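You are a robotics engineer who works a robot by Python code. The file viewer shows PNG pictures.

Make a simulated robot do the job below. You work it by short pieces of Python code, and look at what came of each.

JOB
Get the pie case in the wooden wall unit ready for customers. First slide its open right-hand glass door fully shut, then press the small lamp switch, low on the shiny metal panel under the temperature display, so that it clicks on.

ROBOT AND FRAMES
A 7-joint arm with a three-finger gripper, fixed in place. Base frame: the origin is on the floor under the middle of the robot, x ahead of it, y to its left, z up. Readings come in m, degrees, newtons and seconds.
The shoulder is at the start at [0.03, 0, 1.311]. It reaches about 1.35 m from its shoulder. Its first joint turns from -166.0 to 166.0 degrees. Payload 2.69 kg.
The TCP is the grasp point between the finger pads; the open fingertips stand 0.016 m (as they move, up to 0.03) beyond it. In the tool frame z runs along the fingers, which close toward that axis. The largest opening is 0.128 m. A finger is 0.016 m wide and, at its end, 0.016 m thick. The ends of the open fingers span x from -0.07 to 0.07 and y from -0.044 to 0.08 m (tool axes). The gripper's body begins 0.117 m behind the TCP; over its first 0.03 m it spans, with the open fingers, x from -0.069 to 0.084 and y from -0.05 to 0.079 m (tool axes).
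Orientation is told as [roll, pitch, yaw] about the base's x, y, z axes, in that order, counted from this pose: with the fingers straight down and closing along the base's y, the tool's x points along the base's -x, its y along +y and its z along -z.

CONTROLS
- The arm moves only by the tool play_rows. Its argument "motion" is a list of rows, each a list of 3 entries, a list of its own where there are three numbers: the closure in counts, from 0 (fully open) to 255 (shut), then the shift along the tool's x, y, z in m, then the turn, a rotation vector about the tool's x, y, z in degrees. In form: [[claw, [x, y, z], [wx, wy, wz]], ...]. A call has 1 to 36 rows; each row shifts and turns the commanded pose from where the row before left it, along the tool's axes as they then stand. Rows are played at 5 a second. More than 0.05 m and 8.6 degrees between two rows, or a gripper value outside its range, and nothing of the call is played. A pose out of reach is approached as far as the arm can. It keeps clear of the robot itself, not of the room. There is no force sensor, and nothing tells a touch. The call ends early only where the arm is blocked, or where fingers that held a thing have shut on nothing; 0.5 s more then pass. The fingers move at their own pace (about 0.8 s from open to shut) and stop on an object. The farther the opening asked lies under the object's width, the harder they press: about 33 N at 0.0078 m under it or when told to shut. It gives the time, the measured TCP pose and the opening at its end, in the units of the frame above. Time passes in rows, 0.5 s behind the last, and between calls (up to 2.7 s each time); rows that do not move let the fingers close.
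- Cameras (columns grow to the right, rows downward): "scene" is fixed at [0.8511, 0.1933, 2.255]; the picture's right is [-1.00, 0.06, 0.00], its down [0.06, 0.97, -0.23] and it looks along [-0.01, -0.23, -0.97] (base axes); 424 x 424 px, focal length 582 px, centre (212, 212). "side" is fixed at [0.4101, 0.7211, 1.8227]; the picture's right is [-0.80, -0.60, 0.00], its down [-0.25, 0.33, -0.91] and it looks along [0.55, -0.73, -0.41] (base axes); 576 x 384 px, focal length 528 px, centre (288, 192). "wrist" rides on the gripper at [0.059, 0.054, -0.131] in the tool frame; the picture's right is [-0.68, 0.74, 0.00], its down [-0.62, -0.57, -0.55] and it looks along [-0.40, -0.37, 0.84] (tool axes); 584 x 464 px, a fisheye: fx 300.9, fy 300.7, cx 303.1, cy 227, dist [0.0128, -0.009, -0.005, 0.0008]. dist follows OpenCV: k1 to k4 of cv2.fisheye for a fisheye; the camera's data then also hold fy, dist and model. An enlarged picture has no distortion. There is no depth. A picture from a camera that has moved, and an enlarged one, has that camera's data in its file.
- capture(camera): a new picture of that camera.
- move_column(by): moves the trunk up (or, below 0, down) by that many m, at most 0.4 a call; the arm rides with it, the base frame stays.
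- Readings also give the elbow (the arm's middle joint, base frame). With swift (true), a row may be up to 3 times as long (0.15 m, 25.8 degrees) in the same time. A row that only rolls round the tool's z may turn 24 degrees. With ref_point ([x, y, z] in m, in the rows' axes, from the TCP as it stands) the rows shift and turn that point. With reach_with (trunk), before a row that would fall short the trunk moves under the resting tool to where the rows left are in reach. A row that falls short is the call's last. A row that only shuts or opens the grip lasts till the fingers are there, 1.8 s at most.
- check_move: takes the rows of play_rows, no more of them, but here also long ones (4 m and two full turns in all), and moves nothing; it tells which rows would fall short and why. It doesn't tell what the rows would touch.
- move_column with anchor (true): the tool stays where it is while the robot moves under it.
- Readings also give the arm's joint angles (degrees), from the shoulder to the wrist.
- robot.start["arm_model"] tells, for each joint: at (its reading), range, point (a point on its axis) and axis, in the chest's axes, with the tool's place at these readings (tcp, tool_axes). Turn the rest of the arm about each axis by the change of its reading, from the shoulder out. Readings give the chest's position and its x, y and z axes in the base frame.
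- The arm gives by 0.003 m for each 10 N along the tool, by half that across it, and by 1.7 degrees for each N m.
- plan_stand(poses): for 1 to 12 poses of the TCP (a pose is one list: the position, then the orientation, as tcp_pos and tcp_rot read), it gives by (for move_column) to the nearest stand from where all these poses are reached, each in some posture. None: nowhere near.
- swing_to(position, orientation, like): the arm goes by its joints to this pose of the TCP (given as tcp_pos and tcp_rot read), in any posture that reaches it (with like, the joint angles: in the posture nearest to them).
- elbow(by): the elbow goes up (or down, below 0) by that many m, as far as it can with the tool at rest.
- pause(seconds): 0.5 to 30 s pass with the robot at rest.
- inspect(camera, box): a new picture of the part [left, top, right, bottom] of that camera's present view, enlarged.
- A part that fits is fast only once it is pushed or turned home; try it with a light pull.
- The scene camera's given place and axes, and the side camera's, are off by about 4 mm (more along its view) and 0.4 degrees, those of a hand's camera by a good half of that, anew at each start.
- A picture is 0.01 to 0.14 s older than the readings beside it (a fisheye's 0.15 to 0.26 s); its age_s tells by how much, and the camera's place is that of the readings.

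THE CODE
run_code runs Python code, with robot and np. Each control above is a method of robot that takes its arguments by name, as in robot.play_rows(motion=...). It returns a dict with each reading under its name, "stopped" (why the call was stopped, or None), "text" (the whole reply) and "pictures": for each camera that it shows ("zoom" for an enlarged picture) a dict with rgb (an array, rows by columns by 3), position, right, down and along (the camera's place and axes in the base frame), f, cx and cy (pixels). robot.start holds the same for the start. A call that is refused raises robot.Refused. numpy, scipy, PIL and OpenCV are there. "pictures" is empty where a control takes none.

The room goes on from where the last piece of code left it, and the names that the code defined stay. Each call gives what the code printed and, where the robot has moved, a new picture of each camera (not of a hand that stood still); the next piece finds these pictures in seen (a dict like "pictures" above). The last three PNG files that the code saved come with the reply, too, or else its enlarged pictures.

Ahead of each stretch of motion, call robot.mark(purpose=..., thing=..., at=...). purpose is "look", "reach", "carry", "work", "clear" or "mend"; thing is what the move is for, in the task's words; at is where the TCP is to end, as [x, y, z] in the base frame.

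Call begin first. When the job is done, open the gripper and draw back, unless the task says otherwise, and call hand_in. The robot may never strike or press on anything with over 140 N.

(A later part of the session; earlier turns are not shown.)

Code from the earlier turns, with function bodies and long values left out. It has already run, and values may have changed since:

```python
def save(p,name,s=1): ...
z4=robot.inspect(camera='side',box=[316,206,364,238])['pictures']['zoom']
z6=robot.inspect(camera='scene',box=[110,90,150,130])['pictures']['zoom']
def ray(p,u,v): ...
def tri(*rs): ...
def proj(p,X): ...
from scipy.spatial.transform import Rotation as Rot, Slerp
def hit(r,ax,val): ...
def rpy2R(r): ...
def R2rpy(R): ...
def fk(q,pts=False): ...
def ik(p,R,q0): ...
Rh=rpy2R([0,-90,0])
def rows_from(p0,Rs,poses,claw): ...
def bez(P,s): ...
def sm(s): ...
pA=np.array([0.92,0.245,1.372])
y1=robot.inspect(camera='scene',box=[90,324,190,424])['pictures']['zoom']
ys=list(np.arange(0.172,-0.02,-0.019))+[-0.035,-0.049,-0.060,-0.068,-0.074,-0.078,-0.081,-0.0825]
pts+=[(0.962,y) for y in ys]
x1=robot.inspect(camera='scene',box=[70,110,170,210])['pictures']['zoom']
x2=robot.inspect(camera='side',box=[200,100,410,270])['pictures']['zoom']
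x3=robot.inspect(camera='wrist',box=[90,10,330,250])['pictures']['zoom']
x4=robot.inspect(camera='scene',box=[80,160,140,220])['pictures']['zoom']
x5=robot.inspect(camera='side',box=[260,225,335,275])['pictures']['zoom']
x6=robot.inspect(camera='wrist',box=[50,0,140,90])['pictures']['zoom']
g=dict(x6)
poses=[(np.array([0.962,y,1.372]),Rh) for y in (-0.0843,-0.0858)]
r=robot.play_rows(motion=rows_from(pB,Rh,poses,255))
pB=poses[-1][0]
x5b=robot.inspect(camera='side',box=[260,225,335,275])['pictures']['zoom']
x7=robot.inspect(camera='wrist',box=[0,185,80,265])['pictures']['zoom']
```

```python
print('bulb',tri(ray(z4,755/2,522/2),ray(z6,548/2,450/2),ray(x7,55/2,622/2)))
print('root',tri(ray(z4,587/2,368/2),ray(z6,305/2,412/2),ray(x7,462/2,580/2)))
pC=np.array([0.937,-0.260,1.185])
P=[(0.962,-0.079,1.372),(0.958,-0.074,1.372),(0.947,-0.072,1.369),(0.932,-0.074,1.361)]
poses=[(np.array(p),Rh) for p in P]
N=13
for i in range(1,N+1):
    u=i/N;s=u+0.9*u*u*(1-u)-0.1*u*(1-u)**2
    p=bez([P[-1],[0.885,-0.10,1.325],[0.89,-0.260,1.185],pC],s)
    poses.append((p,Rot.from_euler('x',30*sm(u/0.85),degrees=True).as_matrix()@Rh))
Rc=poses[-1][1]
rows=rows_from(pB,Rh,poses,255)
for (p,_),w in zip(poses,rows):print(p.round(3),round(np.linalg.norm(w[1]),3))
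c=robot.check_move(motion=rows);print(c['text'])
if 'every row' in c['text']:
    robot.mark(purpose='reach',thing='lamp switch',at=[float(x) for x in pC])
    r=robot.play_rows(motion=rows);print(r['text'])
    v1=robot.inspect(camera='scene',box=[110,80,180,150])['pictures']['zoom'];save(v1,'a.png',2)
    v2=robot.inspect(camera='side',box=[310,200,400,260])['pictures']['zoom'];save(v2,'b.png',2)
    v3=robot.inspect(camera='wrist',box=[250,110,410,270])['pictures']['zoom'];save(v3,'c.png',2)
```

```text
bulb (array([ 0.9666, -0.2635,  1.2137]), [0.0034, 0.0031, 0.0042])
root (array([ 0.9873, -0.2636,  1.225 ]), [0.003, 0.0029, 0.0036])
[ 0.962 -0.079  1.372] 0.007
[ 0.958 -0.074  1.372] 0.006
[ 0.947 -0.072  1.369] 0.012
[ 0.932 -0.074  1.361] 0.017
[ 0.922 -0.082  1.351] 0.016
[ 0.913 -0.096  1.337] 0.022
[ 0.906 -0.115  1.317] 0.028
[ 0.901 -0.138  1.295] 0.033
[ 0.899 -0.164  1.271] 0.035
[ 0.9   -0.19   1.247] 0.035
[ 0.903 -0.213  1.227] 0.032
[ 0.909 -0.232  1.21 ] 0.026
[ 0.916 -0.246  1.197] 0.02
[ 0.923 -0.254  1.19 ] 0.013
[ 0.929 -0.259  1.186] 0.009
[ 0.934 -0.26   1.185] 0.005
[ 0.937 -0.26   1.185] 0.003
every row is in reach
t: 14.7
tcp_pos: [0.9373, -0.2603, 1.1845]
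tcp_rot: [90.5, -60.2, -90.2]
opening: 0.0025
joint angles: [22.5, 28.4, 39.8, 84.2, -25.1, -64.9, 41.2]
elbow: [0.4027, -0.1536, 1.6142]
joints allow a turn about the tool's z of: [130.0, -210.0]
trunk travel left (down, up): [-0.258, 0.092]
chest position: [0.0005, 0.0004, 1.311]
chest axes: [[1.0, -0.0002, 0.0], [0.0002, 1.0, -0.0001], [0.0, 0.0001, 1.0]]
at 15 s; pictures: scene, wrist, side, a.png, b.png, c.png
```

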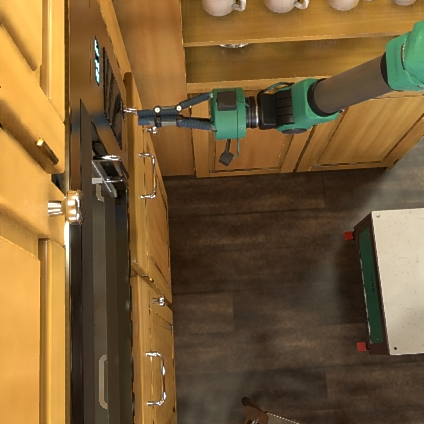

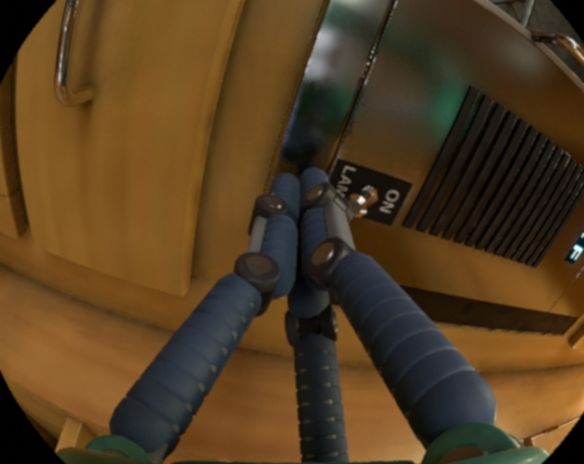

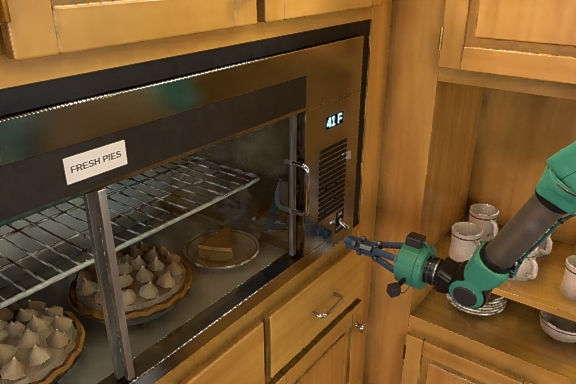

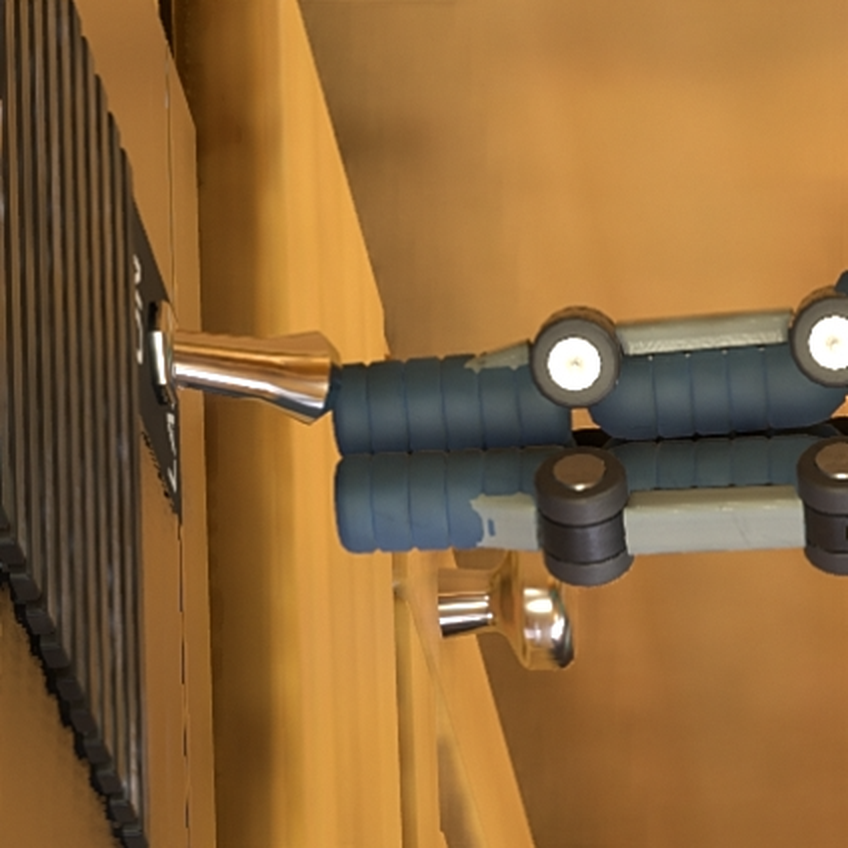

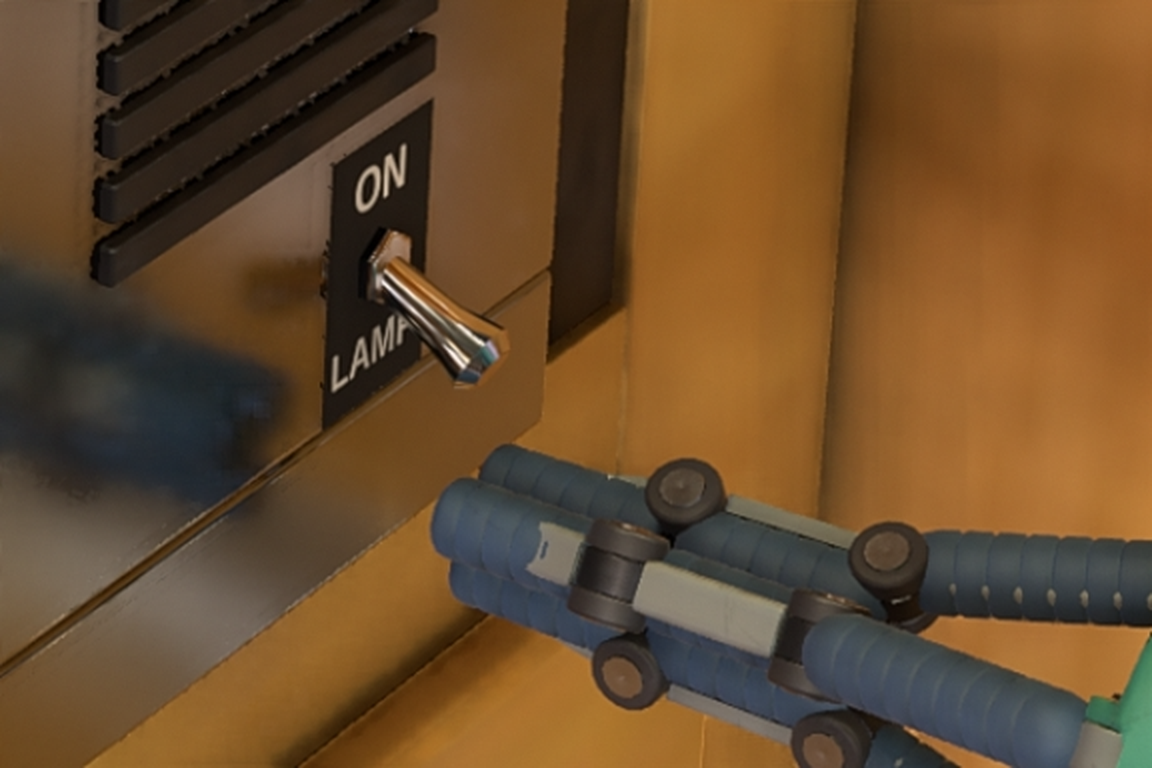

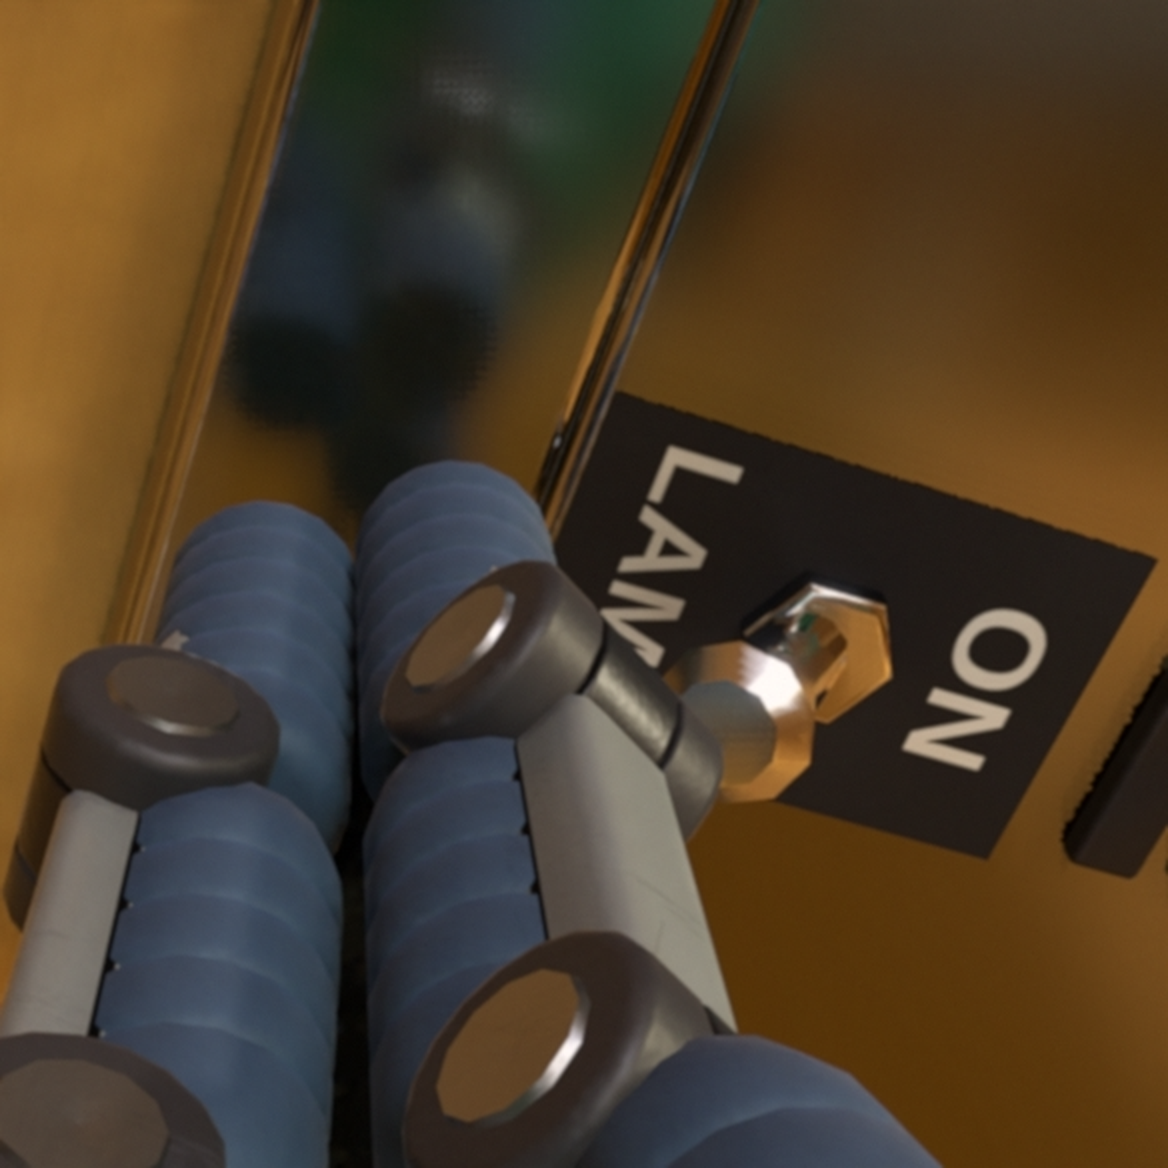

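```python
T=np.array(r['tcp_pos'])
L=tri(ray(v1,335/2,503/2),ray(v2,455/2,515/2));Rr=tri(ray(v1,332/2,411/2),ray(v2,500/2,480/2))
print(L,Rr)
off=(L[0]+Rr[0])/2-(T+[0.03,0,0.0046]);print('offset',off)
b=tri(ray(v1,314/2,377/2),ray(v2,478/2,352/2));ro=tri(ray(v1,175/2,358/2),ray(v2,390/2,272/2))
print(b,ro,'corrected',b[0]-off,ro[0]-off)
print('wrist',hit(ray(v3,735/2,720/2),0,0.9655),hit(ray(v3,815/2,655/2),0,0.986))
print('wrist-wrist',tri(ray(v3,735/2,720/2),ray(x7,55/2,622/2)),tri(ray(v3,815/2,655/2),ray(x7,475/2,585/2)))
```

```text
(array([ 0.9669, -0.2521,  1.1878]), [0.0024, 0.0024]) (array([ 0.9667, -0.2679,  1.1883]), [0.0026, 0.0026])
offset [-0.0005   0.0003  -0.00105]
(array([ 0.9668, -0.2596,  1.2197]), [0.0014, 0.0014]) (array([ 0.987 , -0.2596,  1.2302]), [0.0016, 0.0016]) corrected [ 0.9673  -0.2599   1.22075] [ 0.9875  -0.2599   1.23125]
wrist [ 0.9655 -0.2574  1.2165] [ 0.986  -0.2578  1.2286]
wrist-wrist (array([ 0.9586, -0.2549,  1.2147]), [0.0009, 0.0009]) (array([ 0.9795, -0.2557,  1.2267]), [0.0008, 0.0008])
at 15 s; pictures: none, as the robot has not moved
```

```python
P=[(0.941,-0.2595,1.188),(0.944,-0.259,1.193),(0.945,-0.259,1.199),(0.945,-0.259,1.205),(0.9445,-0.259,1.211),(0.9445,-0.259,1.216),(0.945,-0.259,1.220),(0.945,-0.259,1.222)]
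poses=[(np.array(p),Rc) for p in P]
robot.mark(purpose='work',thing='lamp switch',at=list(P[-1]))
r=robot.play_rows(motion=rows_from(pC,Rc,poses,255));print(r['text'])
pD=poses[-1][0]
v1=robot.inspect(camera='scene',box=[110,80,180,150])['pictures']['zoom'];save(v1,'a.png',2)
v2=robot.inspect(camera='side',box=[310,190,400,250])['pictures']['zoom'];save(v2,'b.png',2)
```

```text
t: 16.5
tcp_pos: [0.9449, -0.2578, 1.2203]
tcp_rot: [89.9, -60.0, -89.9]
opening: 0.0025
joint angles: [22.1, 26.0, 38.5, 85.0, -25.3, -61.9, 42.5]
elbow: [0.3888, -0.147, 1.636]
joints allow a turn about the tool's z of: [130.0, -220.0]
trunk travel left (down, up): [-0.258, 0.092]
chest position: [0.0008, -0.0, 1.3109]
chest axes: [[1.0, -0.0002, -0.0003], [0.0002, 1.0, 0.0002], [0.0003, -0.0002, 1.0]]
at 17 s; pictures: scene, wrist, side, a.png, b.png
```

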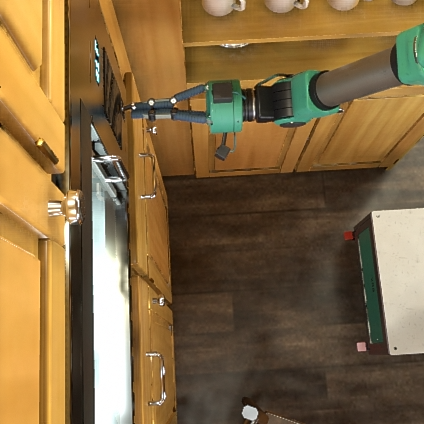

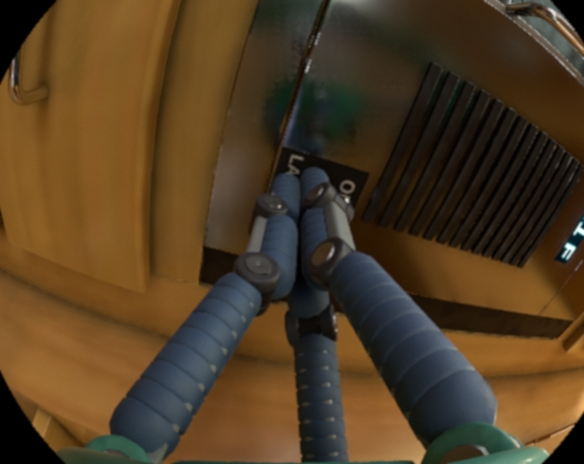

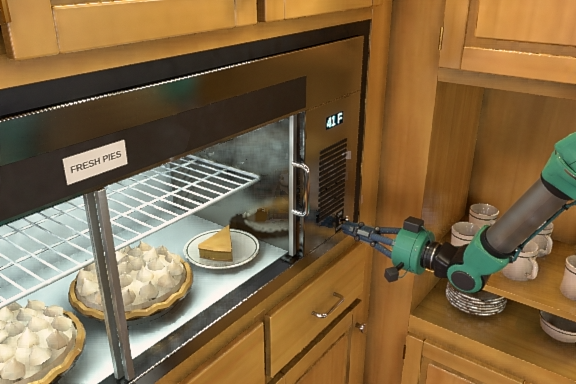

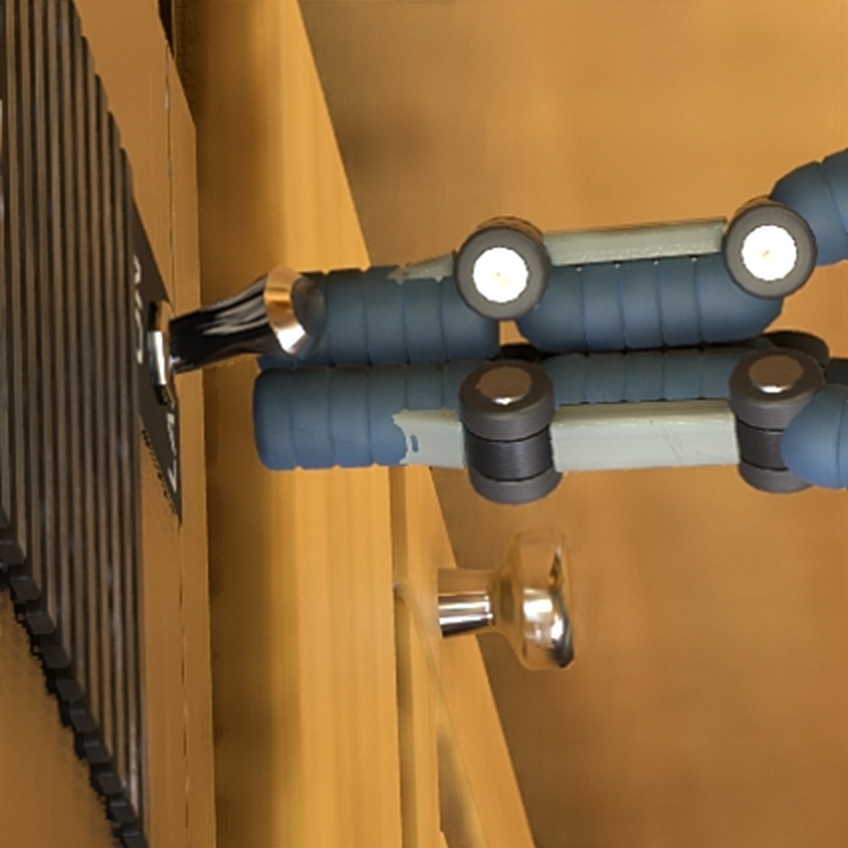

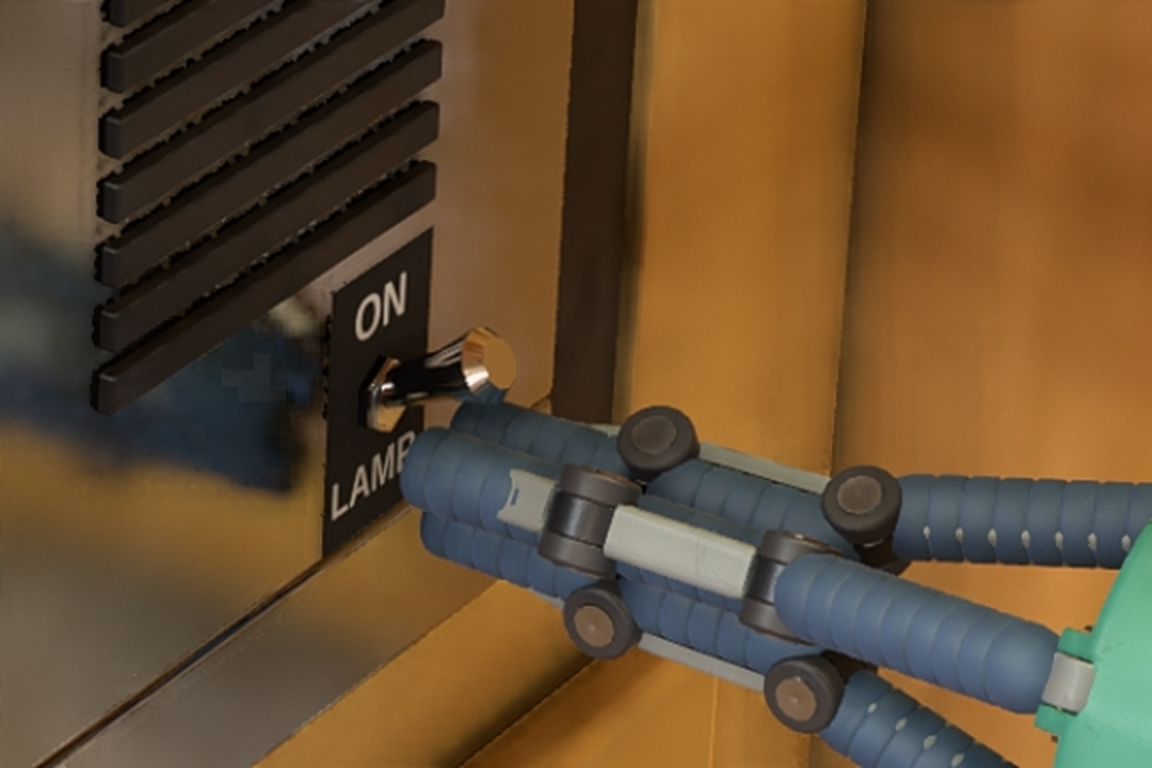

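```python
P=[(0.937,-0.259,1.220),(0.920,-0.258,1.219),(0.895,-0.254,1.219),(0.868,-0.248,1.219),(0.843,-0.242,1.219),(0.822,-0.237,1.219),(0.806,-0.233,1.219),(0.795,-0.231,1.219),(0.790,-0.230,1.219)]
poses=[(np.array(p),Rc) for p in P]
robot.mark(purpose='clear',thing='lamp switch',at=list(P[-1]))
r=robot.play_rows(motion=rows_from(pD,Rc,poses,[255,255,255,204,153,102,51,0,0]));print(r['text'])
e1=robot.inspect(camera='side',box=[260,225,335,275])['pictures']['zoom'];save(e1,'a.png',2)
e2=robot.inspect(camera='side',box=[310,190,400,250])['pictures']['zoom'];save(e2,'b.png',1)
```

```text
t: 18.8
tcp_pos: [0.7917, -0.2292, 1.2192]
tcp_rot: [90.1, -60.0, -90.2]
opening: 0.1282
joint angles: [25.3, 12.9, 45.8, 101.8, -26.5, -72.4, 38.5]
elbow: [0.322, -0.1361, 1.6845]
joints allow a turn about the tool's z of: [130.0, -210.0]
trunk travel left (down, up): [-0.258, 0.092]
chest position: [0.0003, 0.0003, 1.311]
chest axes: [[1.0, -0.0002, 0.0001], [0.0002, 1.0, 0.0], [-0.0001, 0.0, 1.0]]
at 19 s; pictures: scene, wrist, side, a.png, b.png
```

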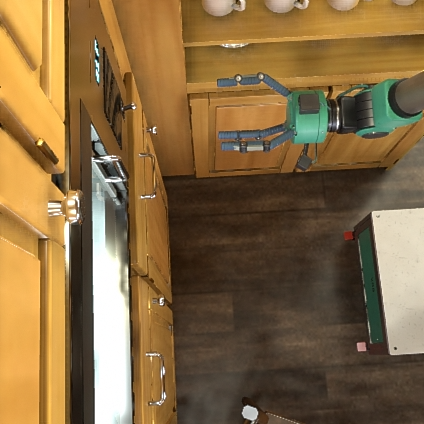

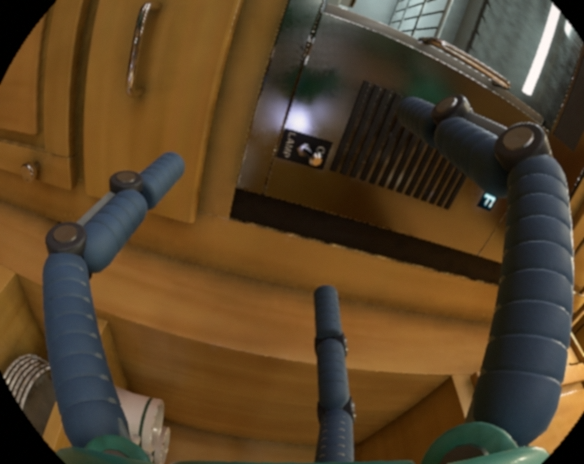

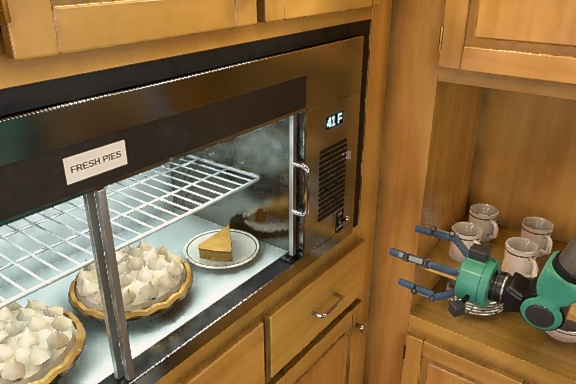

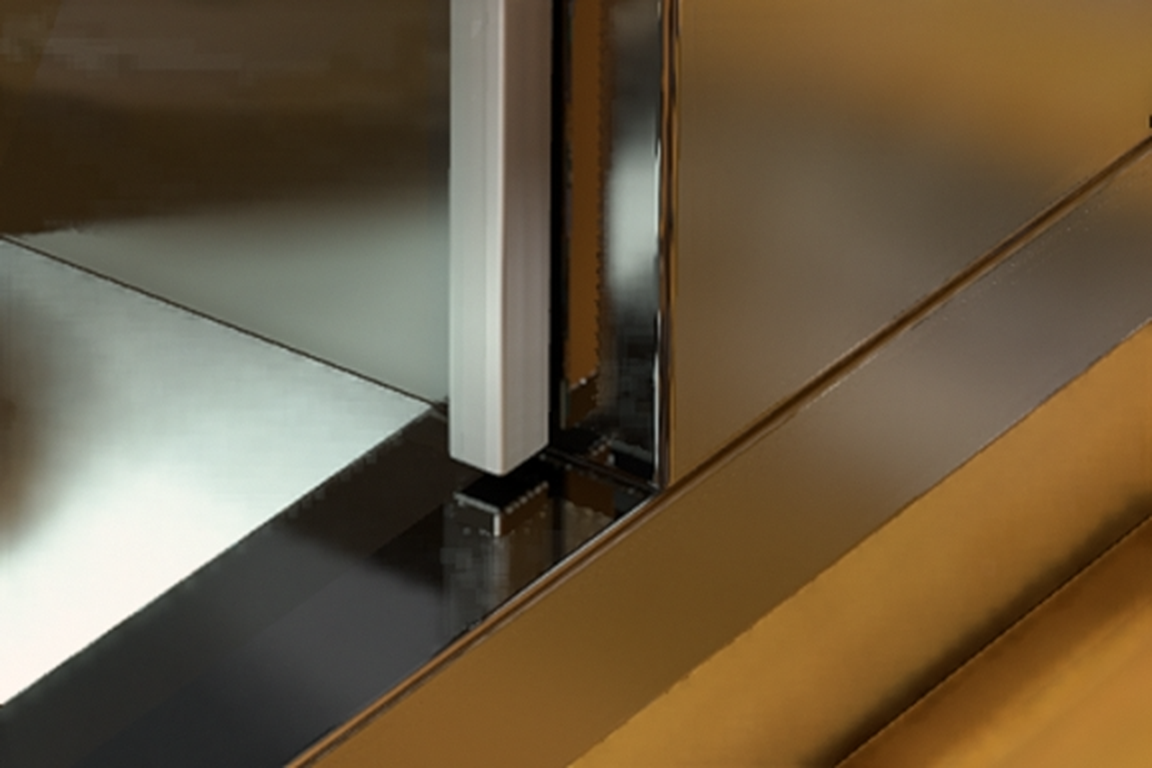

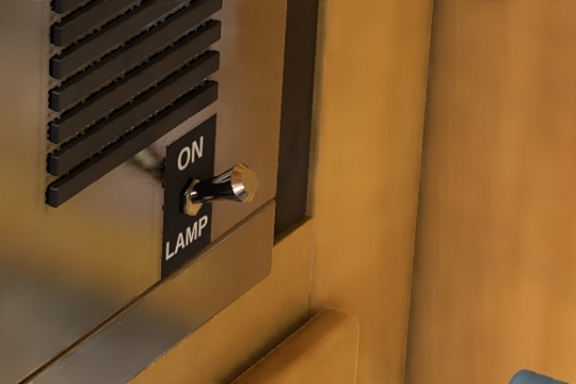

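Request:
hand_in()

```text
Handed in.
```

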